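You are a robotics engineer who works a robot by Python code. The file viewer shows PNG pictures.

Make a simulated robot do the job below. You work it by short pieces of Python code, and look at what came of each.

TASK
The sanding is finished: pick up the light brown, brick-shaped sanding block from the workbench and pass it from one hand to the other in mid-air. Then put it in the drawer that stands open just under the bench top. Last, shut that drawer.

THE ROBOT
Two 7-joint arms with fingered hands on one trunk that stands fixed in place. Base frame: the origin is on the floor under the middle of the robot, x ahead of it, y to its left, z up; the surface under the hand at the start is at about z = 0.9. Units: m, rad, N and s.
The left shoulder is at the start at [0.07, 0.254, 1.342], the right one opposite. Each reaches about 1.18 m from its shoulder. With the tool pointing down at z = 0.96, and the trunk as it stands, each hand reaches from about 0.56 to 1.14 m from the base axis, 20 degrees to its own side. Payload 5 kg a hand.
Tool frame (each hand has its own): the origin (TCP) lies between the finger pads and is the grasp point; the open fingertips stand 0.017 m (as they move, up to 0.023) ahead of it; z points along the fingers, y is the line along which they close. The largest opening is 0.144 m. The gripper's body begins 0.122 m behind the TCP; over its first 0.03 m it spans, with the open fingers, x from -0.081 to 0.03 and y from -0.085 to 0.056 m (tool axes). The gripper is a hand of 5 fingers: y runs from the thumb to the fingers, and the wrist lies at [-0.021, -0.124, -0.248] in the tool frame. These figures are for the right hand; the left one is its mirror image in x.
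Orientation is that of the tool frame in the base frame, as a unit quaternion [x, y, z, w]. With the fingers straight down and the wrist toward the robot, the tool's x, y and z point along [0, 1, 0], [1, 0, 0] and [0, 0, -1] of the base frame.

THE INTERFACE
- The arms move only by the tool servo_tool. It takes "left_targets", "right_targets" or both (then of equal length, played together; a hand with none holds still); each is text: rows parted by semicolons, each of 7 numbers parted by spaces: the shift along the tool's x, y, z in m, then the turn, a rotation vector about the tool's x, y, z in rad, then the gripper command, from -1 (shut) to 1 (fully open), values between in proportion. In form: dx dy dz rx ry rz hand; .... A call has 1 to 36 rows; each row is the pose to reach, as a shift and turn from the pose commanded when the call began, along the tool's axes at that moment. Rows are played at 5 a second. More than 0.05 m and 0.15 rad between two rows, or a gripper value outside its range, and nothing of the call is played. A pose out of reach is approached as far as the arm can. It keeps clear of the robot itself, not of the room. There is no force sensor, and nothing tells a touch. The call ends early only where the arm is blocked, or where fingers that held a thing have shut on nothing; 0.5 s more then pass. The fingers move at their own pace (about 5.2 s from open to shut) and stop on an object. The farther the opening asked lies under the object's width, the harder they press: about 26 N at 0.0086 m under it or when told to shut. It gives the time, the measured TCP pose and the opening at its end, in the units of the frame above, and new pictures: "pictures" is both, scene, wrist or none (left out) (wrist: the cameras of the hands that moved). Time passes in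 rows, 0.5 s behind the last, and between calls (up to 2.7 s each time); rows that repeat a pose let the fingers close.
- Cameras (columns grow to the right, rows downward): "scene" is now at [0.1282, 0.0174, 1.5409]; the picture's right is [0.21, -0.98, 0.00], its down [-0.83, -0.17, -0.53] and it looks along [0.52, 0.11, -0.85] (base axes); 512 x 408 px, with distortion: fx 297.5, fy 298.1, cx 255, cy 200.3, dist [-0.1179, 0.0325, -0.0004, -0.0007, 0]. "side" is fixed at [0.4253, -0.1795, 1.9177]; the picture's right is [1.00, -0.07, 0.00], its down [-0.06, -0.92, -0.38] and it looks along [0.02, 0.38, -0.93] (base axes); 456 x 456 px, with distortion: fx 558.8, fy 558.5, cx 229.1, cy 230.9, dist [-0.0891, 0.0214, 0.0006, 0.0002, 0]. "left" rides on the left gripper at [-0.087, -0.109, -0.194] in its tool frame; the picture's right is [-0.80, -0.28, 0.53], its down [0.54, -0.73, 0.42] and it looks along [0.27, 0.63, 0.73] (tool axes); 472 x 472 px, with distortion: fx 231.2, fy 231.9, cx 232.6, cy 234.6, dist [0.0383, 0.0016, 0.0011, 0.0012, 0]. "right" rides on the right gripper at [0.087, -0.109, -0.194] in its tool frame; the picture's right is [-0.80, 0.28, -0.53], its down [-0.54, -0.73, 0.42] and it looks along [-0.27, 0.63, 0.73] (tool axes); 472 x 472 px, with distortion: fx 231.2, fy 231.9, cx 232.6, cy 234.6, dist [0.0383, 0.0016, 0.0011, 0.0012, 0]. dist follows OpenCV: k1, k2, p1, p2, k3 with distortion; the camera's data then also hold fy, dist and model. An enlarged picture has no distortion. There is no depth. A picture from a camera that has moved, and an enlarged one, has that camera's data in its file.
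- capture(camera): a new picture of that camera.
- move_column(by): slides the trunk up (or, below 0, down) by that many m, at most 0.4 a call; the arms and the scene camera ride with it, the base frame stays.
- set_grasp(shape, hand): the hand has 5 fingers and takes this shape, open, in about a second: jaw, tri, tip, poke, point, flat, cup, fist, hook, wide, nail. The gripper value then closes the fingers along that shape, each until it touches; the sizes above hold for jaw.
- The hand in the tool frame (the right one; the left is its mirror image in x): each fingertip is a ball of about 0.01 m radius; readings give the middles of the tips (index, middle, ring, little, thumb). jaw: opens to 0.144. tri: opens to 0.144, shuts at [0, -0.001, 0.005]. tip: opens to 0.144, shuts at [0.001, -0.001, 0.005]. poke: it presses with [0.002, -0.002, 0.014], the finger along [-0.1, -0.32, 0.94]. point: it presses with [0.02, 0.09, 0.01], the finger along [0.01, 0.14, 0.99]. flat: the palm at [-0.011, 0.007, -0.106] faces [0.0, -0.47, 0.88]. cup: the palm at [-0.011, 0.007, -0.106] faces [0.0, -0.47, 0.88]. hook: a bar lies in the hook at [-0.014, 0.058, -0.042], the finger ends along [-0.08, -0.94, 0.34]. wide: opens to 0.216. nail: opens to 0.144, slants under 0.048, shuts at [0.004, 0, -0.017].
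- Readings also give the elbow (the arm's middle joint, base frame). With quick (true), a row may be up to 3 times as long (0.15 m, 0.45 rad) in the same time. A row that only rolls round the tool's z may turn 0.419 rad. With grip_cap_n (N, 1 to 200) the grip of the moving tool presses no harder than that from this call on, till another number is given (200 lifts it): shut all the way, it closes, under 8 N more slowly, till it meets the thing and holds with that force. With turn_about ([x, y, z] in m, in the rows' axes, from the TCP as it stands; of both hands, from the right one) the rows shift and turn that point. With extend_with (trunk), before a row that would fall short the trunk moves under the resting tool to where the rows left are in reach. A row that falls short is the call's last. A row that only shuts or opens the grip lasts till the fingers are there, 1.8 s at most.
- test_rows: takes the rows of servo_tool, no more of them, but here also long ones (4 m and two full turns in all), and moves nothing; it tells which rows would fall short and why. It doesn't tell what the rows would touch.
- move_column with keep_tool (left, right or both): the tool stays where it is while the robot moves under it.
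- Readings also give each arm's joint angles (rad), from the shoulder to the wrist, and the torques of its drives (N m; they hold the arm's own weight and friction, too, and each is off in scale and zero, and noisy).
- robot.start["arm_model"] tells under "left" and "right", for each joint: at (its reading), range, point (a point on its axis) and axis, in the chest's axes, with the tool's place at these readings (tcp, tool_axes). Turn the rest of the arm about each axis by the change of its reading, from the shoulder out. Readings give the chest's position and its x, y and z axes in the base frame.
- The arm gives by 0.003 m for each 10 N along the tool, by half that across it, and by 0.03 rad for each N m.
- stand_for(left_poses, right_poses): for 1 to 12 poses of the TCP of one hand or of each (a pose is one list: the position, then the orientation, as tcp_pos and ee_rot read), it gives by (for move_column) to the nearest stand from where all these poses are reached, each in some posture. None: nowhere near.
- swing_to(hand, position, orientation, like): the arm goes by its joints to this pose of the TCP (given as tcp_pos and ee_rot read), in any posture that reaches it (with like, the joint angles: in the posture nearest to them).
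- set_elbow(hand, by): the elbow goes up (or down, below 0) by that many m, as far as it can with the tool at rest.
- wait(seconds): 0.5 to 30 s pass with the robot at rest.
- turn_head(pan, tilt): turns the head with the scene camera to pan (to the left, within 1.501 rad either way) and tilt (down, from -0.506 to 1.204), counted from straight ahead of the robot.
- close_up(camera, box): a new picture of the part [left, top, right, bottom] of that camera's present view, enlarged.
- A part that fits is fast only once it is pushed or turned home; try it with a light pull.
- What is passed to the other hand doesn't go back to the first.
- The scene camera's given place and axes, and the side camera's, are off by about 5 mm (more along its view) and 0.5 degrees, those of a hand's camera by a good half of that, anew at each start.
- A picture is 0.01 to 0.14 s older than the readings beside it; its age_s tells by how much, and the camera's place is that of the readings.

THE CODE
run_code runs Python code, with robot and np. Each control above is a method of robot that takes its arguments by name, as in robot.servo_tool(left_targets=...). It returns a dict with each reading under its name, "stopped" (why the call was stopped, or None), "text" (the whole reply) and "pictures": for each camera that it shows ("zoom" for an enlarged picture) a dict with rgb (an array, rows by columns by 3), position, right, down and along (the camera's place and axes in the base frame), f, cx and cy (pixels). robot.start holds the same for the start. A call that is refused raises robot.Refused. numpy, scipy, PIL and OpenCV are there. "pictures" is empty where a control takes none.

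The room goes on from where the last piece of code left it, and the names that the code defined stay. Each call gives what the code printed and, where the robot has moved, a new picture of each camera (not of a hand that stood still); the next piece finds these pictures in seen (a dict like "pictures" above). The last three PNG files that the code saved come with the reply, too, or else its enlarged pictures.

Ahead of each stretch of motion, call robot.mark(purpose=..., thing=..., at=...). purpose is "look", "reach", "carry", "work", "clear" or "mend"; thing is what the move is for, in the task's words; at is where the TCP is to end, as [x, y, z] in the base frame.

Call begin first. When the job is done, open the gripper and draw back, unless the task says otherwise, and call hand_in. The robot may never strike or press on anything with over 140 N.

Request:
begin()

```text
The code runs in /workdir/runs/start0.
t: 0.0
left_tcp_pos: [0.5393, 0.3933, 1.1587]
left_ee_rot: [0.707, 0.707, 0.0, -0.002]
left_width: 0.1438
left_shape: jaw
left_fingertips: [[-0.0092, 0.0806, 0.0047], [0.0161, 0.0817, 0.0055], [0.0389, 0.0833, 0.0007], [0.0605, 0.0801, -0.0259], [0.0, -0.0831, 0.003]]
left_joint angles: [0.361, 0.979, 0.124, 2.433, 1.037, -1.862, 0.656]
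left_joint torques: [19.27, 21.4, 18.08, 3.05, -1.2, 1.29, -0.09]
left_elbow: [0.1954, 0.6454, 1.1138]
right_tcp_pos: [0.8157, 0.0058, 1.1318]
right_ee_rot: [0.707, 0.707, -0.001, -0.001]
right_width: 0.1439
right_shape: jaw
right_fingertips: [[0.0096, 0.0812, 0.0056], [-0.0161, 0.0817, 0.0062], [-0.0386, 0.083, -0.0004], [-0.0614, 0.0805, -0.0255], [0.0002, -0.0825, 0.003]]
right_joint angles: [1.573, 0.424, -1.484, 1.665, -2.176, 1.445, -1.887]
right_joint torques: [48.27, 3.11, 22.69, -0.01, -2.0, -0.84, -0.1]
right_elbow: [0.5102, -0.4121, 1.345]
trunk travel left (down, up): [-0.44, 0.5]
chest position: [0.0068, 0.0023, 1.341]
chest axes: [[1.0, 0.0002, -0.0053], [-0.0002, 1.0, -0.0017], [0.0053, 0.0017, 1.0]]
head pan, tilt: [0.208, 1.002]
at 0 s; pictures: scene, right, left, side
```

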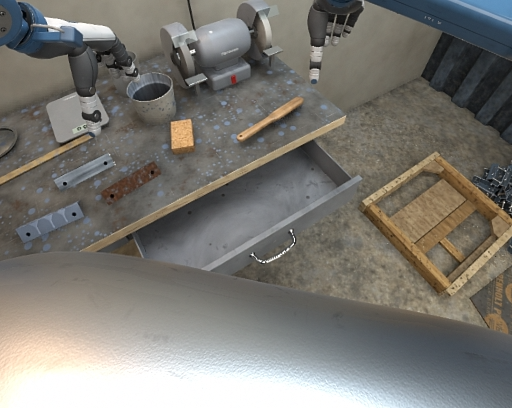

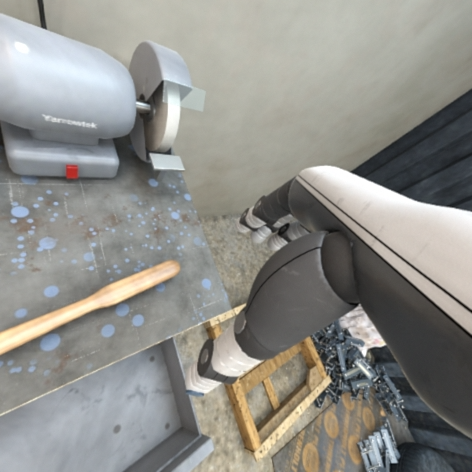

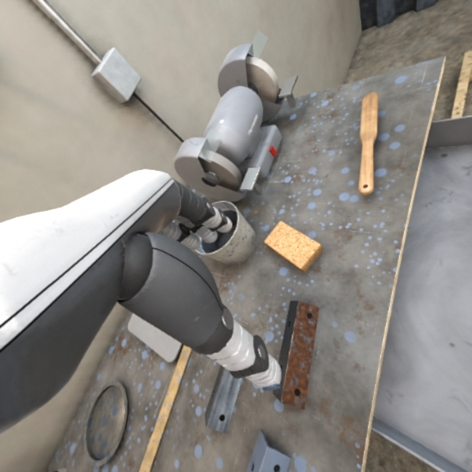

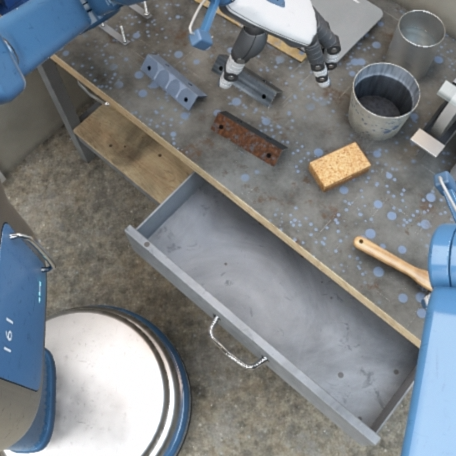

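```python
import pprint
s=robot.start
print(s.keys())
pprint.pprint(s['arm_model'])
for k,v in s['pictures'].items():
    print(k,{a:b for a,b in v.items() if a!='rgb'})
z1=robot.close_up(camera='side',box=[290,120,390,220])
z2=robot.close_up(camera='scene',box=[140,95,230,175])
z3=robot.close_up(camera='left',box=[245,200,345,300])
for z in (z1,z2,z3):
    print(z['text'])
    print({a:b for a,b in z['pictures']['zoom'].items() if a!='rgb'})
```

```text
dict_keys(['stopped', 'text', 't', 'left_tcp_pos', 'left_ee_rot', 'left_width', 'left_shape', 'left_fingertips', 'left_joint angles', 'left_joint torques', 'left_elbow', 'right_tcp_pos', 'right_ee_rot', 'right_width', 'right_shape', 'right_fingertips', 'right_joint angles', 'right_joint torques', 'right_elbow', 'trunk travel left (down, up)', 'chest position', 'chest axes', 'head pan, tilt', 'pictures', 'arm_model'])
{'left': {'at': [0.36093, 0.9793, 0.12392, 2.43334, 1.03585, -1.86157, 0.65694],
          'axis': [[0.0, -1.0, -0.0017],
                   [0.9337, -0.0006, 0.3581],
                   [-0.1997, -0.8309, 0.5193],
                   [0.4104, -0.5522, -0.7257],
                   [-0.427, 0.5868, -0.688],
                   [-0.484, -0.791, -0.3743],
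                   [-0.6094, -0.0023, 0.7929]],
          'point': [[0.0629, 0.1694, 0.0011],
                    [0.0629, 0.2514, 0.0012],
                    [0.0909, 0.3681, -0.0717],
                    [0.1876, 0.6427, -0.2259],
                    [0.275, 0.5824, -0.1307],
                    [0.4004, 0.41, 0.0714],
                    [0.434, 0.4102, 0.0278]],
          'range': [[-1.15192, 2.96706],
                    [-0.40143, 2.56563],
                    [-2.56563, 2.56563],
                    [0.03491, 2.51327],
                    [-2.86234, 2.86234],
                    [-2.00713, 2.00713],
                    [-3.00197, 3.00197]],
          'slides': [False, False, False, False, False, False, False],
          'tcp': [0.5271, 0.3895, -0.1757],
          'tool_axes': [[-0.0003, 1.0, 0.0027],
                        [1.0, 0.0002, 0.0095],
                        [0.0095, 0.0027, -1.0]]},
 'right': {'at': [1.57237,
                  0.42324,
                  -1.48353,
                  1.66417,
                  -2.17643,
                  1.44426,
                  -1.8874],
           'axis': [[0.0, -1.0, -0.0017],
                    [0.0069, 0.0017, -1.0],
                    [0.9117, -0.4108, 0.0056],
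                    [-0.0426, -0.0811, 0.9958],
                    [0.3218, 0.9425, 0.0905],
                    [-0.7534, 0.3128, -0.5785],
                    [0.6095, 0.0019, -0.7928]],
           'point': [[0.0629, -0.174, 0.0005],
                     [0.0629, -0.256, 0.0003],
                     [0.1909, -0.3137, 0.0011],
                     [0.5039, -0.4163, 0.0062],
                     [0.5817, -0.2974, 0.0192],
                     [0.6762, -0.0206, 0.0458],
                     [0.7097, -0.0205, 0.0022]],
           'range': [[-1.15192, 2.96706],
                     [-0.40143, 2.56563],
                     [-2.56563, 2.56563],
                     [0.03491, 2.51327],
                     [-2.86234, 2.86234],
                     [-2.00713, 2.00713],
                     [-3.00197, 3.00197]],
           'slides': [False, False, False, False, False, False, False],
           'tcp': [0.8029, 0.0013, -0.2012],
           'tool_axes': [[0.0, 1.0, 0.0024],
                         [1.0, -0.0001, 0.0097],
                         [0.0097, 0.0024, -1.0]]}}
scene {'position': array([0.1282, 0.0174, 1.5409]), 'right': array([ 2.067e-01, -9.784e-01,  6.000e-04]), 'down': array([-0.8269, -0.175 , -0.5344]), 'along': array([ 0.523 ,  0.11  , -0.8452]), 'f': 297.5, 'cx': 255.0, 'cy': 200.3, 'fy': 298.1, 'dist': array([-0.1179,  0.0325, -0.0004, -0.0007,  0.    ]), 'model': 'radial', 'age_s': 0.026}
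right {'position': array([0.7058, 0.0928, 1.3253]), 'right': array([ 0.2845, -0.7958,  0.5345]), 'down': array([-0.7257, -0.5431, -0.4224]), 'along': array([ 0.6264, -0.2677, -0.7321]), 'f': 231.2, 'cx': 232.6, 'cy': 234.6, 'fy': 231.9, 'dist': array([0.0383, 0.0016, 0.0011, 0.0012, 0.    ]), 'model': 'radial', 'age_s': 0.023}
left {'position': array([0.4312, 0.3058, 1.3535]), 'right': array([-0.2854, -0.7966, -0.5329]), 'down': array([-0.7264,  0.5425, -0.4219]), 'along': array([ 0.6252,  0.2667, -0.7335]), 'f': 231.2, 'cx': 232.6, 'cy': 234.6, 'fy': 231.9, 'dist': array([0.0383, 0.0016, 0.0011, 0.0012, 0.    ]), 'model': 'radial', 'age_s': 0.033}
side {'position': array([ 0.4253, -0.1795,  1.9177]), 'right': array([ 0.9979, -0.0653,  0.    ]), 'down': array([-0.0606, -0.9246, -0.376 ]), 'along': array([ 0.0246,  0.3752, -0.9266]), 'f': 558.8, 'cx': 229.1, 'cy': 230.9, 'fy': 558.5, 'dist': array([-0.0891,  0.0214,  0.0006,  0.0002,  0.    ]), 'model': 'radial', 'age_s': 0.042}
4.48 times; it has an f, cx and cy of its own
{'position': array([ 0.4253, -0.1795,  1.9177]), 'right': array([ 0.9979, -0.0653,  0.    ]), 'down': array([-0.0606, -0.9246, -0.376 ]), 'along': array([ 0.0246,  0.3752, -0.9266]), 'f': 2504.5, 'cx': -273.1, 'cy': 503.8, 'age_s': 0.042}
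4.93 times; it has an f, cx and cy of its own
{'position': array([0.1282, 0.0174, 1.5409]), 'right': array([ 2.067e-01, -9.784e-01,  6.000e-04]), 'down': array([-0.8269, -0.175 , -0.5344]), 'along': array([ 0.523 ,  0.11  , -0.8452]), 'f': 1465.5, 'cx': 609.8, 'cy': 533.9, 'age_s': 0.026}
4.75 times; it has an f, cx and cy of its own
{'position': array([0.4312, 0.3058, 1.3535]), 'right': array([-0.2854, -0.7966, -0.5329]), 'down': array([-0.7264,  0.5425, -0.4219]), 'along': array([ 0.6252,  0.2667, -0.7335]), 'f': 1097.9, 'cx': -57.3, 'cy': 163.4, 'age_s': 0.033}
at 0 s; pictures: 002_zoom.png, 003_zoom.png, 004_zoom.png
```

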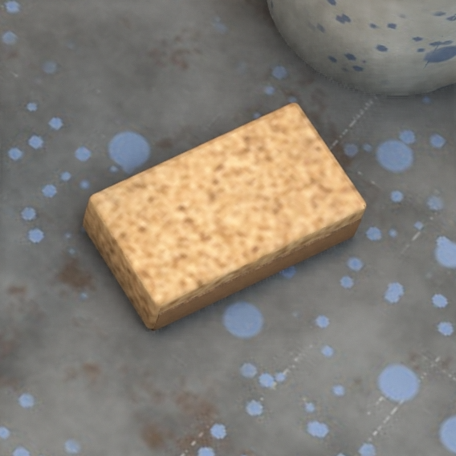

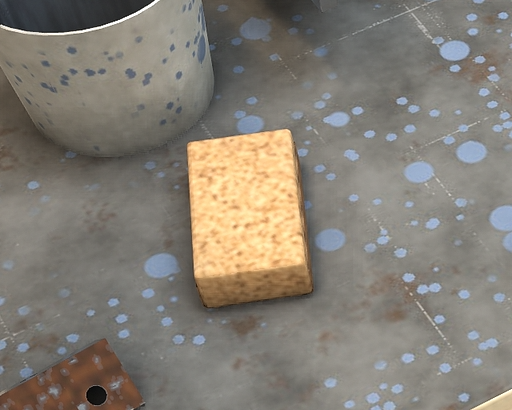

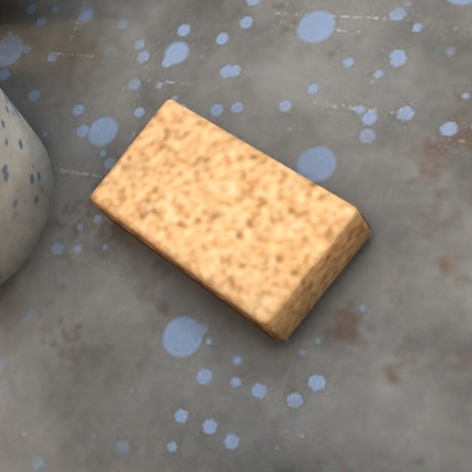

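```python
import cv2
from scipy.spatial.transform import Rotation as Rot, Slerp
from PIL import Image
np.set_printoptions(precision=4,suppress=True,linewidth=150)
def ray(c,u,v):
    if 'dist' in c:
        K=np.array([[c['f'],0,c['cx']],[0,c.get('fy',c['f']),c['cy']],[0,0,1.]])
        x,y=cv2.undistortPoints(np.array([[[u,v]]],float),K,np.array(c['dist'],float))[0,0]
    else:
        x,y=(u-c['cx'])/c['f'],(v-c['cy'])/c['f']
    d=x*np.array(c['right'])+y*np.array(c['down'])+np.array(c['along'])
    return np.array(c['position']),d/np.linalg.norm(d)
def tri(*obs):
    A=np.zeros((3,3));b=np.zeros(3);rs=[ray(*o) for o in obs]
    for p,d in rs:
        M=np.eye(3)-np.outer(d,d);A+=M;b+=M@p
    X=np.linalg.solve(A,b)
    return X,np.array([np.linalg.norm(np.cross(X-p,d)) for p,d in rs])
def onz(c,u,v,z):
    p,d=ray(c,u,v);return p+d*(z-p[2])/d[2]
def proj(c,X):
    X=np.atleast_2d(X)-np.array(c['position'])
    P=np.stack([X@c['right'],X@c['down'],X@c['along']],1)
    K=np.array([[c['f'],0,c['cx']],[0,c.get('fy',c['f']),c['cy']],[0,0,1.]])
    return cv2.projectPoints(P,np.zeros(3),np.zeros(3),K,np.array(c.get('dist',np.zeros(5)),float))[0][:,0]
A,B,C=[z['pictures']['zoom'] for z in (z1,z2,z3)]
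pts={'nearL':((89,197),(194,277),(265,325)),'farL':((296,101),(187,142),(90,199)),'farR':((368,206),(290,128),(169,98)),'nearR':((157,308),(306,263),(358,208)),
'dot1':((129,151),(161,266),(183,337)),'dot2':((243,320),(330,240),(316,164)),'dot3':((394,156),(250,125),(103,131)),'dot4':((398,383),(419,172),(316,26)),'botnearR':((152,331),(312,291),(371,232))}
P={}
for k,(a,b,c) in pts.items():
    P[k],e=tri((A,*a),(B,*b),(C,*c));print(k,P[k],e, tri((A,*a),(B,*b))[0],tri((A,*a),(C,*c))[0],tri((B,*b),(C,*c))[0])
z4=robot.close_up(camera='side',box=[110,150,290,390])
z5=robot.close_up(camera='scene',box=[220,120,380,280])
z6=robot.close_up(camera='side',box=[260,280,440,456])
```

```text
nearL [0.6226 0.3562 0.9322] [0.0004 0.0008 0.0009] [0.6229 0.3572 0.9307] [0.6222 0.3553 0.9348] [0.6232 0.3563 0.9312]
farL [0.7214 0.3979 0.9328] [0.0014 0.0005 0.001 ] [0.7226 0.3994 0.9313] [0.7209 0.3975 0.9341] [0.7198 0.3968 0.9339]
farR [0.7455 0.3425 0.9325] [0.0013 0.0005 0.0007] [0.7464 0.3434 0.9315] [0.7451 0.3424 0.9335] [0.7448 0.3419 0.9326]
nearR [0.6466 0.3002 0.9305] [0.0006 0.0008 0.0011] [0.6461 0.3002 0.9303] [0.6462 0.3    0.9325] [0.6485 0.3005 0.9281]
dot1 [0.6495 0.3937 0.9045] [0.0008 0.0011 0.0012] [0.6499 0.3951 0.9025] [0.6486 0.3923 0.9084] [0.6506 0.394  0.9026]
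dot2 [0.6899 0.3043 0.9038] [0.0006 0.0009 0.0008] [0.6903 0.3052 0.9022] [0.6894 0.3039 0.906 ] [0.6907 0.3043 0.9024]
dot3 [0.7705 0.3819 0.9057] [0.0012 0.0007 0.0008] [0.7716 0.3833 0.904 ] [0.7699 0.3815 0.9074] [0.7697 0.3812 0.906 ]
dot4 [0.754  0.2685 0.9041] [0.0008 0.0006 0.0003] [0.7545 0.2689 0.9033] [0.7536 0.2685 0.9052] [0.7545 0.2682 0.9032]
botnearR [0.648  0.3013 0.9051] [0.0003 0.0004 0.0004] [0.6483 0.3018 0.9042] [0.6478 0.3011 0.9061] [0.6481 0.3013 0.9047]
at 0 s; pictures: 005_zoom.png, 006_zoom.png, 007_zoom.png
```

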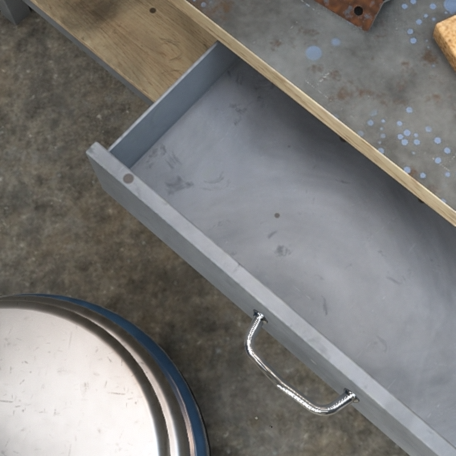

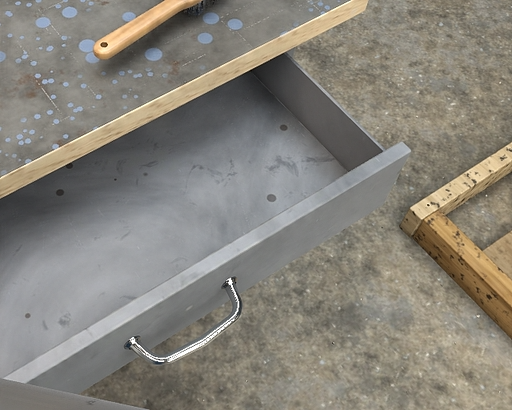

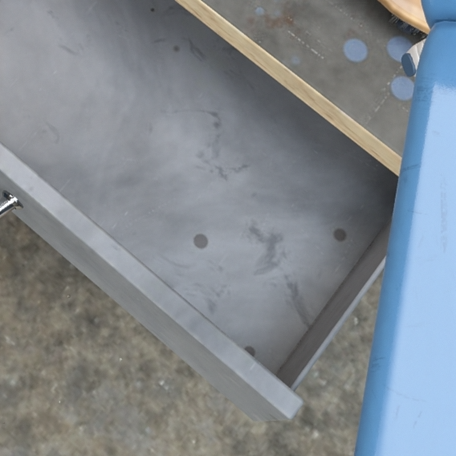

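```python
D,E,F=[z['pictures']['zoom'] for z in (z4,z5,z6)]
S0=s['pictures']
for k,o in {'floor dot a':((F,200,241),(E,271,198)),'floor dot b':((F,339,235),(E,283,128)),'floor dot c':((D,277,215),(E,27,316)),
 'front R outer top':((F,291,419),(E,411,151)),'front R inner top':((F,303,401),(E,402,142)),
 'handle L base':((D,258,316),(E,132,342)),'handle R base':((D,352,396),(E,229,282)),
 'handle L bend':((D,249,349),(E,160,361)),'handle R bend':((D,322,412),(E,239,313)),
 }.items():
    print(k,*tri(*o))
for z in (0.85,0.86,0.87): print(z,onz(D,86,152,z),onz(D,97,142,z),onz(F,291,419,z))
print('bench edge top')
for c,u,v in ((D,186,0),(D,456,209),(F,197,0),(F,401,158),(E,0,178),(E,350,0)): print(onz(c,u,v,0.903))
print(onz(S0['scene'],346,115,0.903), onz(S0['left'],445,56,0.903), onz(S0['right'],232,308,0.903))
print('bucket',tri((S0['side'],385,91),(S0['scene'],149,87)))
z7=robot.close_up(camera='side',box=[195,300,285,390])
z8=robot.close_up(camera='scene',box=[235,205,320,275])
z9=robot.close_up(camera='side',box=[280,0,456,176])
```

```text
floor dot a [ 0.6642 -0.041   0.7485] [0.0001 0.0001]
floor dot b [ 0.7802 -0.0439  0.7487] [0.0003 0.0003]
floor dot c [0.4436 0.2164 0.7485] [0. 0.]
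front R outer top [ 0.69   -0.1828  0.8549] [0.0007 0.0007]
front R inner top [ 0.7002 -0.1717  0.8562] [0.0011 0.0011]
handle L base [0.4153 0.0851 0.8048] [0.0006 0.0006]
handle R base [ 0.5091 -0.005   0.7988] [0.0007 0.0007]
handle L bend [0.4038 0.0523 0.7966] [0.001 0.001]
handle R bend [ 0.476  -0.0201  0.7962] [0.0004 0.0004]
0.85 [0.2376 0.2684 0.85  ] [0.2497 0.2795 0.85  ] [ 0.6916 -0.1822  0.85  ]
0.86 [0.2394 0.2642 0.86  ] [0.2513 0.2752 0.86  ] [ 0.6891 -0.1821  0.86  ]
0.87 [0.2412 0.26   0.87  ] [0.253  0.2709 0.87  ] [ 0.6866 -0.1821  0.87  ]
bench edge top
[0.3565 0.421  0.903 ]
[0.6237 0.1586 0.903 ]
[0.6559 0.1209 0.903 ]
[ 0.789  -0.0096  0.903 ]
[0.5259 0.2496 0.903 ]
[ 0.8706 -0.0921  0.903 ]
[ 0.896  -0.1165  0.903 ] [ 0.8921 -0.1124  0.903 ] [ 0.8993 -0.12    0.903 ]
bucket (array([0.7793, 0.4712, 1.0038]), array([0.0004, 0.0004]))
at 0 s; pictures: 008_zoom.png, 009_zoom.png, 010_zoom.png
```

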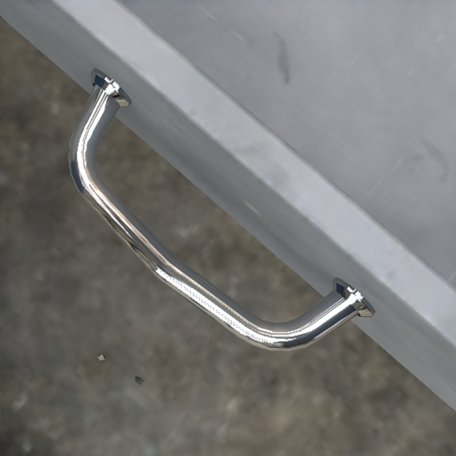

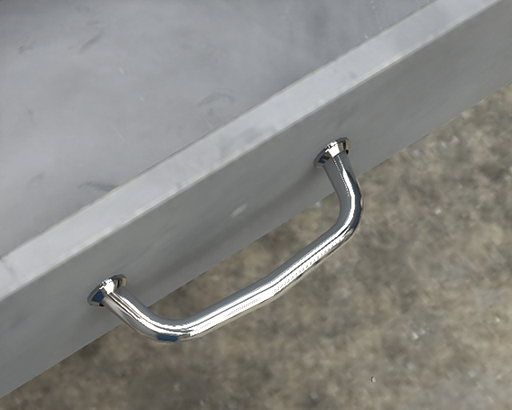

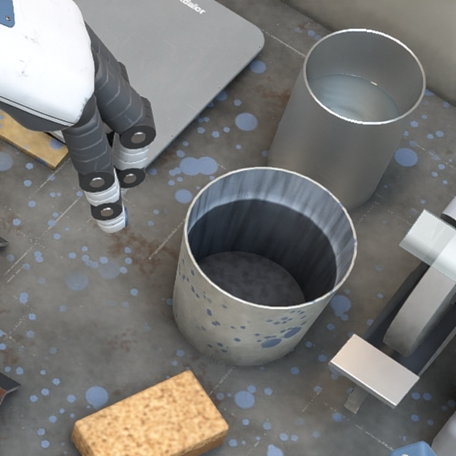

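```python
from scipy.optimize import least_squares
AM=s['arm_model']; last=s
def fk(h,q,st=None,full=False):
    st=st or last; m=AM[h]; R=np.eye(3);t=np.zeros(3);pts=[];axs=[]
    for a,p,q0,qi in zip(m['axis'],m['point'],m['at'],q):
        a=np.array(a);a/=np.linalg.norm(a);p=np.array(p)
        pts.append(R@p+t);axs.append(R@a)
        Ri=cv2.Rodrigues(a*(qi-q0))[0]
        t=t+R@(p-Ri@p);R=R@Ri
    Cx=np.array(st['chest axes']).T;c=np.array(st['chest position'])
    p=c+Cx@(R@np.array(m['tcp'])+t);Rt=Cx@R@np.array(m['tool_axes']).T
    if full: return p,Rt,c+np.array(pts)@Cx.T,np.array(axs)@Cx.T
    return p,Rt
def ik(h,p,R,q0,it=60):
    q=np.array(q0,float);rg=np.array(AM[h]['range'])
    for i in range(it):
        pp,RR,pts,axs=fk(h,q,full=True)
        e=np.r_[p-pp,0.3*Rot.from_matrix(R@RR.T).as_rotvec()]
        if np.linalg.norm(e)<3e-4:break
        J=np.r_[np.cross(axs,pp-pts).T,0.3*axs.T]
        w=np.clip(np.minimum(q-rg[:,0],rg[:,1]-q)/0.5,0.02,1)
        dq=w*(J.T@np.linalg.solve((J*w)@J.T+1e-4*np.eye(6),e))
        q=np.clip(q+dq*min(1,0.2/np.abs(dq).max()),rg[:,0],rg[:,1])
    return q,np.linalg.norm(e)
def Ryz(y,z):
    z=np.array(z,float);z/=np.linalg.norm(z);y=np.array(y,float);y-=z*(y@z);y/=np.linalg.norm(y)
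    return np.c_[np.cross(y,z),y,z]
def down(yaw): a=np.radians(yaw);return Ryz([np.cos(a),np.sin(a),0],[0,0,-1])
def meas(h,r=None):
    r=r or last;return np.array(r[h+'_tcp_pos']),Rot.from_quat(r[h+'_ee_rot']).as_matrix()
cmd={h:(meas(h)[0],down(0)) for h in ('left','right')}
def g(w): return float(np.clip(2*w/0.144-1,-1,1))
def rows(h,poses,base=None):
    p0,R0=base or cmd[h]
    return '; '.join(' '.join('%.5f'%v for v in [*(R0.T@(p-p0)),*Rot.from_matrix(R0.T@R).as_rotvec(),gr]) for p,R,gr in poses)
for h in ('left','right'): print(fk(h,s[h+'_joint angles'])[0],meas(h)[0])
top=np.array([P[k] for k in ('nearL','farL','farR','nearR')]);bc=top.mean(0)
lv=(top[1]+top[2]-top[0]-top[3])/2;wv=(top[0]+top[1]-top[2]-top[3])/2
print(bc,np.linalg.norm(lv),np.linalg.norm(wv),np.degrees(np.arctan2(lv[1],lv[0])),np.degrees(np.arctan2(wv[1],wv[0])))
Rg=down(-66.8);pg=np.array([bc[0],bc[1],0.930])
r=robot.test_rows(left_targets=rows('left',[(pg+[0,0,.08],Rg,.4),(pg,Rg,.4)]));print(r)
qg,e=ik('left',pg,Rg,s['left_joint angles']);print(qg,e,fk('left',qg,full=True)[2])
```

```text
[0.5327 0.3915 1.1617] [0.5393 0.3933 1.1587]
[0.8084 0.0029 1.1357] [0.8157 0.0058 1.1318]
[0.684  0.3492 0.932 ] 0.1073661149108642 0.06067338336473559 23.046322750331672 113.37024533288017
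{'stopped': None, 'text': 'every row is in reach\nleft fingertips at the last pose, as now bent (base frame): [[0.706, 0.27, 0.926], [0.73, 0.279, 0.925], [0.751, 0.287, 0.931], [0.77, 0.299, 0.957], [0.65, 0.425, 0.928]]', 'every row is in reach': '', 'left fingertips at the last pose, as now bent (base frame)': [[0.706, 0.27, 0.926], [0.73, 0.279, 0.925], [0.751, 0.287, 0.931], [0.77, 0.299, 0.957], [0.65, 0.425, 0.928]], 'pictures': {}}
[ 0.4413  0.7005 -0.1924  1.7067  1.2886 -1.5506 -0.8099] 7.675891863609078e-07 [[0.0697 0.1717 1.3415]
 [0.0697 0.2537 1.3414]
 [0.1155 0.3443 1.2444]
 [0.2555 0.5503 1.0287]
 [0.394  0.5399 1.0612]
 [0.6546 0.4717 1.1783]
 [0.6677 0.4414 1.1343]]
at 0 s; pictures: scene, side
```

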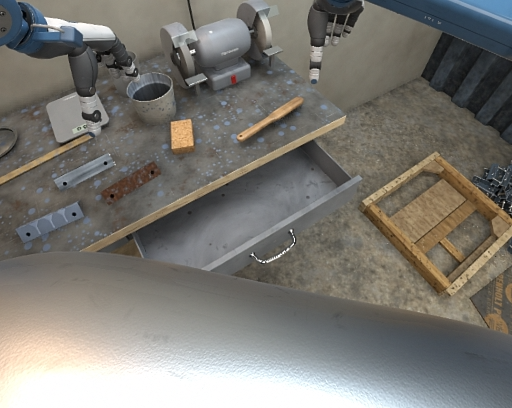

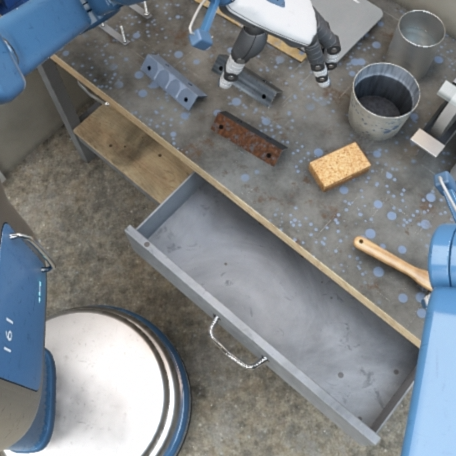

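```python
import itertools,time
nv=np.array([0.706,0.708,0]);nv/=np.linalg.norm(nv);uv=np.array([nv[1],-nv[0],0]);Z=np.array([0,0,1.])
def nuz(n,u,z):return n*nv+u*uv+z*Z
def follow(h,q,a,b,N=6):
    sl=Slerp([0,1],Rot.from_matrix([a[1],b[1]]));Q=[np.array(q)];em=0
    for t in np.linspace(0,1,N+1)[1:]:
        q,e=ik(h,a[0]+(b[0]-a[0])*t,sl(t).as_matrix(),q,25);Q.append(q);em=max(em,e)
    return np.array(Q),em
def marg(h,Q):
    rg=np.array(AM[h]['range']);return np.minimum(Q-rg[:,0],rg[:,1]-Q).min()
res=[];t0=time.time()
for ph in ([0.62,0.10,1.15],):
  ph=np.array(ph)
  for az in (-105,-90,-75):
    for el in (-20,0,20):
      zl=np.array([np.cos(np.radians(az))*np.cos(np.radians(el)),np.sin(np.radians(az))*np.cos(np.radians(el)),np.sin(np.radians(el))])
      for roll in (-120,-90,-60,-45,-30,0,30,60):
        RL=Ryz(np.cross(Z,zl),zl)@Rot.from_rotvec([0,0,-np.radians(roll)]).as_matrix()
        QL,eL=follow('left',qg,(pg,Rg),(ph,RL))
        if eL>2e-3: continue
        for sg in (1,-1):
            RR=Ryz(sg*RL[:,0],-zl)
            QR,eR=follow('right',s['right_joint angles'],cmd['right'],(ph,RR))
            if eR>2e-3: continue
            res.append((np.abs(np.diff(QL,axis=0)).sum(),np.abs(np.diff(QR,axis=0)).sum(),az,el,roll,sg,marg('left',QL[-1]),marg('right',QR[-1]),fk('left',QL[-1],full=True)[2][3],fk('right',QR[-1],full=True)[2][3],RL[:,1],RR[:,1],QL[-1],QR[-1]))
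print(time.time()-t0,len(res))
res.sort(key=lambda r:r[0]+r[1])
for r in res[:30]: print(np.round(r[:8],2),*[np.round(x,2) for x in r[8:12]])
z=robot.close_up(camera='side',box=[30,0,230,130])
```

```text
1.3431627750396729 124
[  3.52   3.1  -75.    20.   -60.     1.     0.18   0.41] [0.12 0.16 0.88] [ 0.41 -0.53  1.17] [0.41 0.42 0.81] [ 0.88  0.06 -0.47]
[  3.07   3.6  -90.    20.   -60.     1.     0.27   0.28] [0.16 0.2  0.88] [ 0.41 -0.52  1.15] [0.5  0.3  0.81] [ 0.87 -0.17 -0.47]
[  3.77   2.98 -75.    20.   -90.     1.     0.24   0.43] [0.17 0.19 0.89] [ 0.38 -0.55  1.15] [-0.09  0.33  0.94] [ 0.97  0.26 -0.  ]
[   2.96    3.83 -105.     20.    -60.      1.      0.34    0.19] [0.2  0.23 0.89] [ 0.42 -0.49  1.14] [0.56 0.16 0.81] [ 0.79 -0.39 -0.47]
[  3.77   3.05 -75.    20.   -45.     1.     0.18   0.45] [0.09 0.16 0.88] [ 0.42 -0.52  1.18] [0.62 0.42 0.66] [ 0.75 -0.05 -0.66]
[  3.22   3.62 -75.     0.   -60.     1.     0.36   0.46] [0.12 0.24 0.87] [ 0.36 -0.54  1.11] [0.48 0.13 0.87] [ 0.84  0.22 -0.5 ]
[  3.43   3.45 -90.    20.   -45.     1.     0.28   0.31] [0.13 0.2  0.88] [ 0.42 -0.51  1.17] [0.71 0.24 0.66] [ 0.71 -0.24 -0.66]
[   3.35    3.68 -105.     20.    -45.      1.      0.37    0.22] [0.18 0.24 0.89] [ 0.44 -0.48  1.16] [0.75 0.05 0.66] [ 0.62 -0.42 -0.66]
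[  4.08   3.05 -75.    20.   -30.     1.     0.21   0.5 ] [0.07 0.17 0.88] [ 0.44 -0.5   1.19] [0.79 0.39 0.47] [ 0.56 -0.16 -0.81]
[  3.53   3.63 -75.     0.   -45.     1.     0.36   0.48] [0.1  0.24 0.87] [ 0.38 -0.53  1.12] [0.68 0.18 0.71] [ 0.68  0.18 -0.71]
[  3.85   3.44 -90.    20.   -30.     1.     0.32   0.37] [0.11 0.22 0.88] [ 0.44 -0.5   1.18] [0.87 0.17 0.47] [ 0.5  -0.3  -0.81]
[  2.72   4.62 -90.     0.   -60.     1.     0.44   0.3 ] [0.17 0.28 0.88] [ 0.34 -0.53  1.08] [0.5  0.   0.87] [ 0.87  0.   -0.5 ]
[  3.34   4.02 -90.    20.   -90.     1.     0.29   0.17] [0.22 0.21 0.9 ] [ 0.36 -0.54  1.12] [0.   0.34 0.94] [ 1. -0. -0.]
[   3.72    3.71 -105.     20.    -30.      1.      0.41    0.28] [0.16 0.26 0.88] [ 0.45 -0.47  1.17] [ 0.88 -0.06  0.47] [ 0.41 -0.42 -0.81]
[  2.91   4.55 -75.   -20.   -60.     1.     0.38   0.55] [0.15 0.33 0.88] [ 0.31 -0.51  1.04] [ 0.56 -0.16  0.81] [ 0.79  0.39 -0.47]
[  3.11   4.39 -90.     0.   -45.     1.     0.46   0.32] [0.15 0.29 0.88] [ 0.36 -0.53  1.1 ] [0.71 0.   0.71] [ 0.71  0.   -0.71]
[   2.61    4.9   -75.    -20.   -120.      1.      0.53    0.48] [0.25 0.37 0.93] [ 0.35 -0.49  1.05] [-0.41 -0.42  0.81] [0.88 0.06 0.47]
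[  3.09   4.44 -75.     0.   -90.     1.     0.41   0.51] [0.17 0.26 0.88] [ 0.38 -0.56  1.18] [0. 0. 1.] [ 0.97  0.26 -0.  ]
[  3.47   4.13 -75.   -20.   -45.     1.     0.3    0.56] [0.13 0.33 0.88] [ 0.33 -0.52  1.06] [ 0.75 -0.05  0.66] [ 0.62  0.42 -0.66]
[  2.65   5.08 -90.     0.   -90.     1.     0.46   0.07] [0.23 0.29 0.9 ] [ 0.28 -0.51  1.01] [0. 0. 1.] [ 1.  0. -0.]
[  4.11   3.63 -75.     0.   -30.     1.     0.34   0.53] [0.08 0.25 0.87] [ 0.39 -0.52  1.13] [0.84 0.22 0.5 ] [ 0.48  0.13 -0.87]
[  3.5    4.24 -90.     0.   -30.     1.     0.49   0.36] [0.14 0.3  0.88] [ 0.38 -0.53  1.12] [0.87 0.   0.5 ] [ 0.5   0.   -0.87]
[   2.83    4.92 -105.      0.    -45.      1.      0.52    0.18] [0.21 0.31 0.9 ] [ 0.36 -0.51  1.07] [ 0.68 -0.18  0.71] [ 0.68 -0.18 -0.71]
[  2.44   5.34 -90.   -20.   -60.     1.     0.56   0.4 ] [0.2  0.35 0.9 ] [ 0.27 -0.5   1.  ] [ 0.5  -0.3   0.81] [ 0.87  0.17 -0.47]
[   2.47    5.35 -105.      0.    -60.      1.      0.5     0.  ] [0.23 0.3  0.9 ] [ 0.29 -0.45  0.98] [ 0.48 -0.13  0.87] [ 0.84 -0.22 -0.5 ]
[  2.01   5.83 -90.   -20.   -90.     1.     0.56   0.11] [0.26 0.36 0.92] [ 0.22 -0.44  0.94] [ 0.   -0.34  0.94] [ 1.  0. -0.]
[  2.81   5.07 -90.   -20.   -45.     1.     0.47   0.39] [0.19 0.36 0.9 ] [ 0.3  -0.52  1.03] [ 0.71 -0.24  0.66] [ 0.71  0.24 -0.66]
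[   3.17    4.79 -105.      0.    -30.      1.      0.56    0.23] [0.2  0.33 0.9 ] [ 0.37 -0.51  1.09] [ 0.84 -0.22  0.5 ] [ 0.48 -0.13 -0.87]
[  3.24   4.75 -90.   -20.   -30.     1.     0.39   0.42] [0.18 0.37 0.9 ] [ 0.33 -0.53  1.06] [ 0.87 -0.17  0.47] [ 0.5   0.3  -0.81]
[  4.05   4.06 -75.   -20.   -30.     1.     0.22   0.6 ] [0.13 0.33 0.88] [ 0.35 -0.51  1.07] [0.88 0.06 0.47] [ 0.41  0.42 -0.81]
at 0 s; pictures: 013_zoom.png
```

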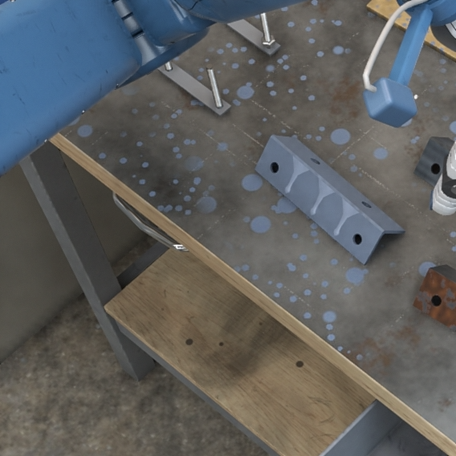

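```python
G=z['pictures']['zoom'];H=z7['pictures']['zoom'];I=z8['pictures']['zoom']
def NU(p):return np.array([p@nv,p@uv,p[2]])
b=onz(G,220,107,0.907);print('pin',b,[onz(G,211,70,zz) for zz in (0.95,0.96,0.97)])
for a_,b_ in (((110,87),(108,290)),((354,297),(333,152)),((163,273),(275,287))):
    X,e=tri((H,*a_),(I,*b_));print('handle',NU(X),e)
for uvp in ((114,198),(141,225),(172,245),(187,247)): print('twin',NU(onz(G,*uvp,0.80)))
import copy
last=copy.copy(s);last['chest position']=np.array(s['chest position'])+[0,0,0.15]
qL0,_=ik('left',*cmd['left'],s['left_joint angles'])
Q,e=follow('left',qL0,cmd['left'],(pg,Rg));qg=Q[-1];print(qg,e,fk('left',qg,full=True)[2][3])
r0=(cmd['right'][0]+[0,0,0.15],cmd['right'][1])
place=(nuz(0.48,0.42,0.776),down(-45))
res=[]
for ph in ([0.62,0.10,1.22],[0.68,0.15,1.2]):
  ph=np.array(ph)
  for az in (-90,-75,-60):
    for el in (-15,0,15):
      zl=np.array([np.cos(np.radians(az))*np.cos(np.radians(el)),np.sin(np.radians(az))*np.cos(np.radians(el)),np.sin(np.radians(el))])
      for roll in (-90,-60,-45,-30,0,30,60):
        RL=Ryz(np.cross(Z,zl),zl)@Rot.from_rotvec([0,0,-np.radians(roll)]).as_matrix()
        QL,eL=follow('left',qg,(pg,Rg),(ph,RL))
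        if eL>2e-3: continue
        for sg in (1,-1):
            RR=Ryz(sg*RL[:,0],-zl)
            QR,eR=follow('right',s['right_joint angles'],r0,(ph,RR))
            if eR>2e-3: continue
            QP,eP=follow('right',QR[-1],(ph,RR),place)
            if eP>2e-3: continue
            res.append((np.abs(np.diff(QL,axis=0)).sum(),np.abs(np.diff(QR,axis=0)).sum(),np.abs(np.diff(QP,axis=0)).sum(),ph[0],az,el,roll,sg,marg('left',QL[-1]),marg('right',QP),fk('left',QL[-1],full=True)[2][3],fk('right',QR[-1],full=True)[2][3],QL[-1],QR[-1],QP[-1]))
res.sort(key=lambda r:r[0]+r[1]+r[2])
for r in res[:14]: print(np.round(r[:10],2),*[np.round(x,2) for x in r[10:]])
last=s
```

```text
pin [0.2444 0.7135 0.907 ] [array([0.2429, 0.7223, 0.95  ]), array([0.2448, 0.713 , 0.96  ]), array([0.2467, 0.7036, 0.97  ])]
handle [0.3548 0.2352 0.8009] [0.0001 0.0001]
handle [0.3553 0.3635 0.7998] [0.0001 0.0001]
handle [0.3137 0.3003 0.8004] [0.001 0.001]
twin [ 0.567  -0.4096  0.8   ]
twin [ 0.562  -0.3615  0.8   ]
twin [ 0.5661 -0.3177  0.8   ]
twin [ 0.5749 -0.3037  0.8   ]
[ 0.3432  0.6697 -0.2929  1.5297  1.2572 -1.3254 -0.9963] 0.00024132539330942035 [0.2269 0.5363 1.1513]
[  2.84   3.58   2.85   0.68 -90.    15.   -60.     1.     0.45   0.1 ] [0.21 0.28 1.04] [ 0.39 -0.47  1.23] [ 0.23  0.05  0.17  1.36  2.39 -1.36 -0.99] [ 0.86  0.55 -1.16  1.98 -2.5   0.8  -0.87] [ 0.86  0.11 -1.69  1.32 -2.77  1.63 -0.92]
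[  3.08   3.35   2.94   0.68 -90.    15.   -45.     1.     0.46   0.18] [0.18 0.29 1.04] [ 0.41 -0.46  1.25] [ 0.16  0.06  0.16  1.48  2.29 -1.21 -0.71] [ 0.92  0.53 -1.16  1.96 -2.31  0.93 -0.75] [ 0.92  0.1  -1.78  1.32 -2.68  1.6  -0.86]
[  3.11   2.72   3.57   0.68 -75.    15.   -45.     1.     0.36   0.18] [0.13 0.24 1.03] [ 0.43 -0.46  1.27] [ 0.06 -0.04  0.22  1.63  2.24 -1.03 -0.84] [ 0.98  0.53 -1.15  1.81 -1.91  0.87 -1.23] [ 0.93  0.1  -1.78  1.32 -2.68  1.6  -0.86]
[  2.86   2.7    3.85   0.68 -75.    15.   -60.     1.     0.37   0.1 ] [0.16 0.25 1.03] [ 0.41 -0.47  1.26] [ 0.12 -0.03  0.23  1.52  2.35 -1.2  -1.13] [ 0.93  0.56 -1.17  1.83 -1.99  0.68 -1.41] [ 0.86  0.11 -1.69  1.32 -2.77  1.63 -0.92]
[  3.6    2.76   3.32   0.68 -75.    15.   -30.     1.     0.39   0.24] [0.11 0.25 1.02] [ 0.44 -0.45  1.28] [ 0.   -0.01  0.19  1.73  2.1  -0.88 -0.51] [ 1.02  0.49 -1.14  1.76 -1.8   1.04 -1.07] [ 0.97  0.09 -1.85  1.32 -2.62  1.58 -0.81]
[  3.51   3.23   3.03   0.68 -90.    15.   -30.     1.     0.49   0.24] [0.16 0.3  1.03] [ 0.43 -0.45  1.26] [ 0.11  0.09  0.15  1.59  2.17 -1.07 -0.4 ] [ 0.97  0.5  -1.14  1.91 -2.12  1.05 -0.64] [ 0.96  0.09 -1.84  1.32 -2.63  1.58 -0.82]
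[  2.39   4.17   3.31   0.68 -90.     0.   -60.     1.     0.56   0.02] [0.21 0.33 1.05] [ 0.35 -0.47  1.18] [ 0.23  0.16  0.13  1.47  2.23 -1.3  -0.93] [ 0.68  0.54 -1.05  1.93 -2.5   0.52 -0.91] [ 0.81  0.12 -1.61  1.32 -2.84  1.64 -0.97]
[  2.75   3.9    3.36   0.68 -90.     0.   -45.     1.     0.57   0.12] [0.18 0.34 1.04] [ 0.37 -0.47  1.2 ] [ 0.17  0.17  0.13  1.59  2.11 -1.16 -0.63] [ 0.76  0.55 -1.07  1.92 -2.28  0.65 -0.82] [ 0.88  0.11 -1.72  1.32 -2.74  1.62 -0.9 ]
[  2.77   4.01   3.25   0.62 -90.    15.   -60.     1.     0.4    0.09] [0.15 0.26 1.03] [ 0.36 -0.53  1.25] [ 0.09 -0.    0.12  1.59  2.35 -1.27 -0.97] [ 0.83  0.7  -1.15  2.18 -2.53  0.83 -0.79] [ 0.86  0.11 -1.68  1.32 -2.77  1.63 -0.92]
[  3.82   2.37   3.89   0.68 -60.    15.   -30.     1.     0.25   0.26] [0.07 0.19 1.03] [ 0.46 -0.42  1.29] [-0.08 -0.16  0.22  1.84  2.07 -0.71 -0.67] [ 1.07  0.43 -1.14  1.58 -1.54  1.14 -1.47] [ 0.98  0.09 -1.87  1.32 -2.6   1.57 -0.8 ]
[  3.48   2.31   4.37   0.68 -60.    15.   -45.     1.     0.24   0.21] [0.09 0.18 1.03] [ 0.44 -0.44  1.28] [-0.03 -0.17  0.25  1.74  2.22 -0.88 -1.02] [ 1.02  0.47 -1.13  1.63 -1.56  0.97 -1.69] [ 0.94  0.1  -1.81  1.32 -2.66  1.59 -0.84]
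[  3.16   3.74   3.44   0.68 -90.     0.   -30.     1.     0.6    0.2 ] [0.16 0.35 1.04] [ 0.39 -0.47  1.22] [ 0.12  0.2   0.12  1.69  1.97 -1.04 -0.3 ] [ 0.82  0.54 -1.08  1.89 -2.05  0.78 -0.75] [ 0.94  0.1  -1.8   1.32 -2.66  1.59 -0.84]
[  3.15   3.21   3.98   0.62 -75.    15.   -60.     1.     0.31   0.09] [0.1  0.22 1.02] [ 0.37 -0.54  1.27] [-0.02 -0.09  0.17  1.72  2.31 -1.12 -1.12] [ 0.91  0.72 -1.16  2.04 -2.02  0.68 -1.31] [ 0.86  0.11 -1.68  1.32 -2.77  1.63 -0.93]
[  3.2    3.81   3.35   0.62 -90.    15.   -45.     1.     0.41   0.17] [0.12 0.26 1.02] [ 0.38 -0.52  1.26] [ 0.03  0.01  0.12  1.7   2.25 -1.12 -0.68] [ 0.9   0.68 -1.14  2.16 -2.32  0.96 -0.67] [ 0.92  0.1  -1.77  1.32 -2.69  1.6  -0.86]
at 0 s; pictures: none, as the robot has not moved
```

```python
grip={'left':1.0,'right':1.0}
def ease(t): t=np.clip(t,0,1);return t*t*(3-2*t)
def slerp(Ra,Rb,t): return Ra@Rot.from_rotvec(t*Rot.from_matrix(Ra.T@Rb).as_rotvec()).as_matrix()
def bez(ps,t):
    ps=[np.array(p,float) for p in ps]
    while len(ps)>1: ps=[a+(b-a)*t for a,b in zip(ps[:-1],ps[1:])]
    return ps[0]
def path(h,p,R,gr,N,via=(),rot=(0,1),start=None):
    p0,R0=start or cmd[h];out=[]
    for t in np.linspace(0,1,N+1)[1:]:
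        out.append((bez([p0,*via,p],ease(t)),slerp(R0,R,ease((t-rot[0])/(rot[1]-rot[0]))),gr))
    return out
def steps(h,ps):
    a=[cmd[h]]+[x[:2] for x in ps]
    return max(np.linalg.norm(y[0]-x[0]) for x,y in zip(a,a[1:])),max(Rot.from_matrix(x[1].T@y[1]).magnitude() for x,y in zip(a,a[1:]))
def show(r,hs=('left','right')):
    print('t',r.get('t'),'stopped',r['stopped'])
    for h in hs:
        p,R=meas(h,r)
        print(h,p,'err',p-cmd[h][0],Rot.from_matrix(cmd[h][1].T@R).as_rotvec(),'w',r[h+'_width'],'elbow',r[h+'_elbow'])
        print('  q',r[h+'_joint angles'],'tau',r[h+'_joint torques']);print('  tips',np.array(r[h+'_fingertips']).tolist())
def go(left=None,right=None,pictures='none',**kw):
    global last
    a={h+'_targets':rows(h,ps) for h,ps in (('left',left),('right',right)) if ps}
    r=robot.servo_tool(**a,pictures=pictures,**kw);last=r
    for h,ps in (('left',left),('right',right)):
        if ps: cmd[h]=ps[-1][:2];grip[h]=ps[-1][2]
    show(r,[k[:-8] for k in a])
    if r['stopped']: print(r['text'])
    return r
pg=np.array([bc[0],bc[1],0.930])-0.005*Rg[:,0]
robot.mark(purpose='reach',thing='sanding block',at=pg.tolist())
r=robot.move_column(by=0.15,keep_tool='left');last=r;print(r['text'])
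for h in cmd: cmd[h]=meas(h)
ps=path('left',pg+[0,0,0.07],Rg,g(0.095),14,via=[pg+[0,0,0.18]]);print(steps('left',ps))
tr=robot.test_rows(left_targets=rows('left',ps));print(tr['text'])
if tr['text'].startswith('every row') and not r['stopped']: r=go(left=ps)
```

```text
t: 3.0
left_tcp_pos: [0.5392, 0.3929, 1.1585]
left_ee_rot: [0.707, 0.707, 0.0, -0.001]
left_width: 0.1438
left_shape: jaw
left_fingertips: [[-0.0092, 0.0806, 0.0047], [0.0161, 0.0817, 0.0055], [0.0389, 0.0833, 0.0007], [0.0605, 0.0801, -0.0259], [0.0, -0.0831, 0.003]]
left_joint angles: [-0.042, 0.867, 0.148, 2.424, 0.744, -1.59, 0.539]
left_joint torques: [16.83, 21.73, 18.01, 10.1, -1.09, 1.24, -0.06]
left_elbow: [0.0909, 0.6151, 1.1918]
right_tcp_pos: [0.8153, 0.006, 1.2815]
right_ee_rot: [0.707, 0.707, -0.001, -0.001]
right_width: 0.1439
right_shape: jaw
right_fingertips: [[0.0096, 0.0812, 0.0056], [-0.0161, 0.0817, 0.0062], [-0.0386, 0.083, -0.0004], [-0.0614, 0.0805, -0.0255], [0.0002, -0.0825, 0.003]]
right_joint angles: [1.573, 0.422, -1.484, 1.663, -2.175, 1.445, -1.888]
right_joint torques: [48.2, 2.59, 23.07, -0.58, -1.82, -0.93, -0.15]
right_elbow: [0.5128, -0.4121, 1.4972]
trunk travel left (down, up): [-0.59, 0.35]
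chest position: [0.0074, 0.0011, 1.4913]
chest axes: [[1.0, 0.0, -0.0051], [0.0, 1.0, -0.0016], [0.0051, 0.0016, 1.0]]
head pan, tilt: [0.208, 1.002]
(np.float64(0.02435446142119642), 0.12406610260621063)
every row is in reach
left fingertips at the last pose, as now bent (base frame): [[0.702, 0.269, 0.997], [0.726, 0.277, 0.996], [0.747, 0.286, 1.002], [0.766, 0.297, 1.028], [0.646, 0.423, 0.999]]
t 6.7 stopped None
left [0.6772 0.3475 1.0013] err [-0.0022  0.0003  0.0013] [-0.0024  0.0016 -0.004 ] w 0.0951 elbow [0.2257, 0.5745, 1.1853]
  q [0.377, 0.784, -0.328, 1.681, 1.337, -1.339, -0.855] tau [28.06, 18.61, 21.28, 14.4, 1.38, 1.08, -0.08]
  tips [[-0.0085, 0.0578, 0.0055], [0.0151, 0.0572, 0.0059], [0.0388, 0.0588, -0.0004], [0.0598, 0.0595, -0.0171], [0.0001, -0.0589, 0.0041]]
at 7 s; pictures: scene, right, left, side
```

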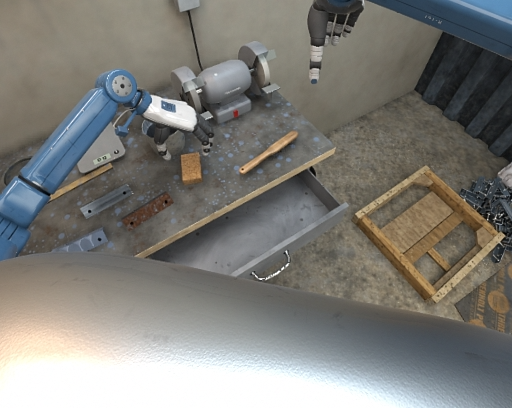

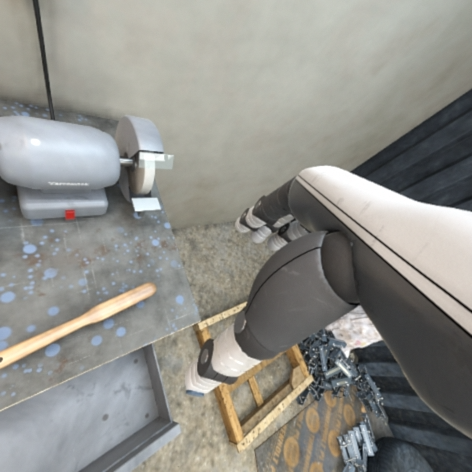

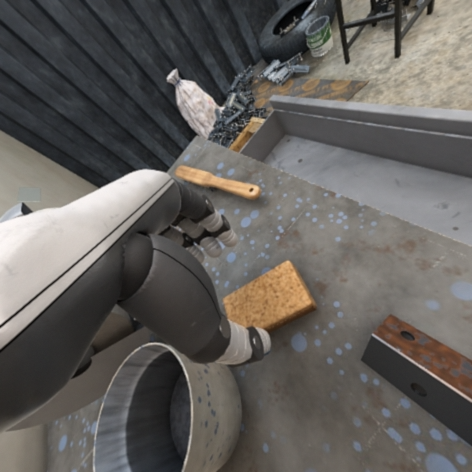

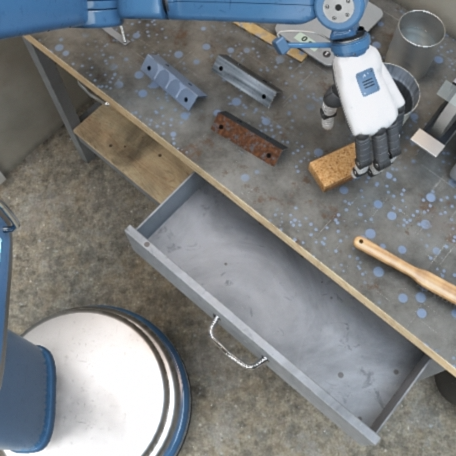

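```python
def overlay(c,pts,name,lines=()):
    im=np.ascontiguousarray(c['rgb'].copy()).astype(np.uint8);uvs=proj(c,np.array(pts))
    for i,j in lines: cv2.line(im,tuple(np.round(uvs[i]).astype(int).tolist()),tuple(np.round(uvs[j]).astype(int).tolist()),(0,255,0),1)
    for u_ in uvs: cv2.circle(im,tuple(np.round(u_).astype(int).tolist()),2,(255,0,0),-1)
    Image.fromarray(im).save(name);return uvs
J=robot.close_up(camera='left',box=[210,240,340,370])['pictures']['zoom']
print(dict(zip(P,overlay(J,list(P.values()),'o1.png').round(1).tolist())), J['f'])
```

```text
{'nearL': [381.2, 238.0], 'farL': [92.3, 385.2], 'farR': [45.9, 221.7], 'nearR': [293.6, 77.6], 'dot1': [332.5, 382.4], 'dot2': [211.8, 128.4], 'dot3': [24.8, 342.8], 'dot4': [78.8, 69.6], 'botnearR': [314.9, 104.9]} 846.1
at 7 s; pictures: o1.png
```

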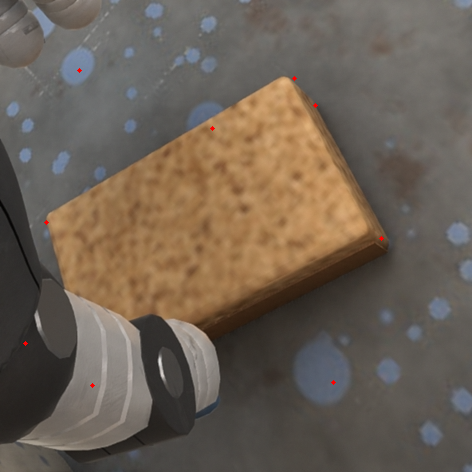

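```python
for k,j in (('dot1',(322,373)),('dot4',(77,67)),('nearL',(374,233)),('nearR',(287,75)),('farR',(45,217))):
    a,b,c=pts[k]
    print(k,*tri((A,*a),(B,*b),(C,*c),(J,*j)),*tri((C,*c),(J,*j)))
print(onz(J,388,249,0.903),onz(J,388,249,0.90))
```

```text
dot1 [0.6496 0.3925 0.9063] [0.001  0.0023 0.0002 0.0028] [0.6505 0.3919 0.9073] [0.0014 0.0014]
dot4 [0.7536 0.2681 0.9051] [0.0008 0.001  0.0003 0.0008] [0.7529 0.2684 0.9065] [0.0005 0.0005]
nearL [0.6228 0.3556 0.9331] [0.0006 0.0015 0.0003 0.0017] [0.6236 0.3552 0.9334] [0.0007 0.0007]
nearR [0.647  0.2999 0.9311] [0.001  0.0013 0.0006 0.0017] [0.6476 0.3    0.9324] [0.0007 0.0007]
farR [0.7447 0.3418 0.9339] [0.0014 0.0008 0.0007 0.0007] [0.7433 0.3417 0.9355] [0.0005 0.0005]
[0.6282 0.3535 0.903 ] [0.6289 0.3529 0.9   ]
at 7 s; pictures: none, as the robot has not moved
```

```python
pg[2]=0.9255
ps=path('left',pg,Rg,g(0.095),6)
ps[-1]=(pg,Rg,g(0.085))
ps+=[(pg,Rg,g(0.049))]
r=go(left=ps)
```

```text
t 9.8 stopped None
left [0.6793 0.347  0.9275] err [-0.0001 -0.0002  0.002 ] [-0.0024  0.0016 -0.004 ] w 0.0543 elbow [0.2211, 0.5584, 1.1645]
  q [0.335, 0.735, -0.36, 1.576, 1.307, -1.255, -0.956] tau [28.93, 17.2, 20.55, 14.94, 1.62, 0.77, -0.17]
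  tips [[-0.0082, 0.0389, 0.0055], [0.0147, 0.0385, 0.0057], [0.0387, 0.037, 0.0003], [0.061, 0.0341, -0.0166], [-0.0018, -0.0388, 0.0036]]
at 10 s; pictures: scene, left, side
```

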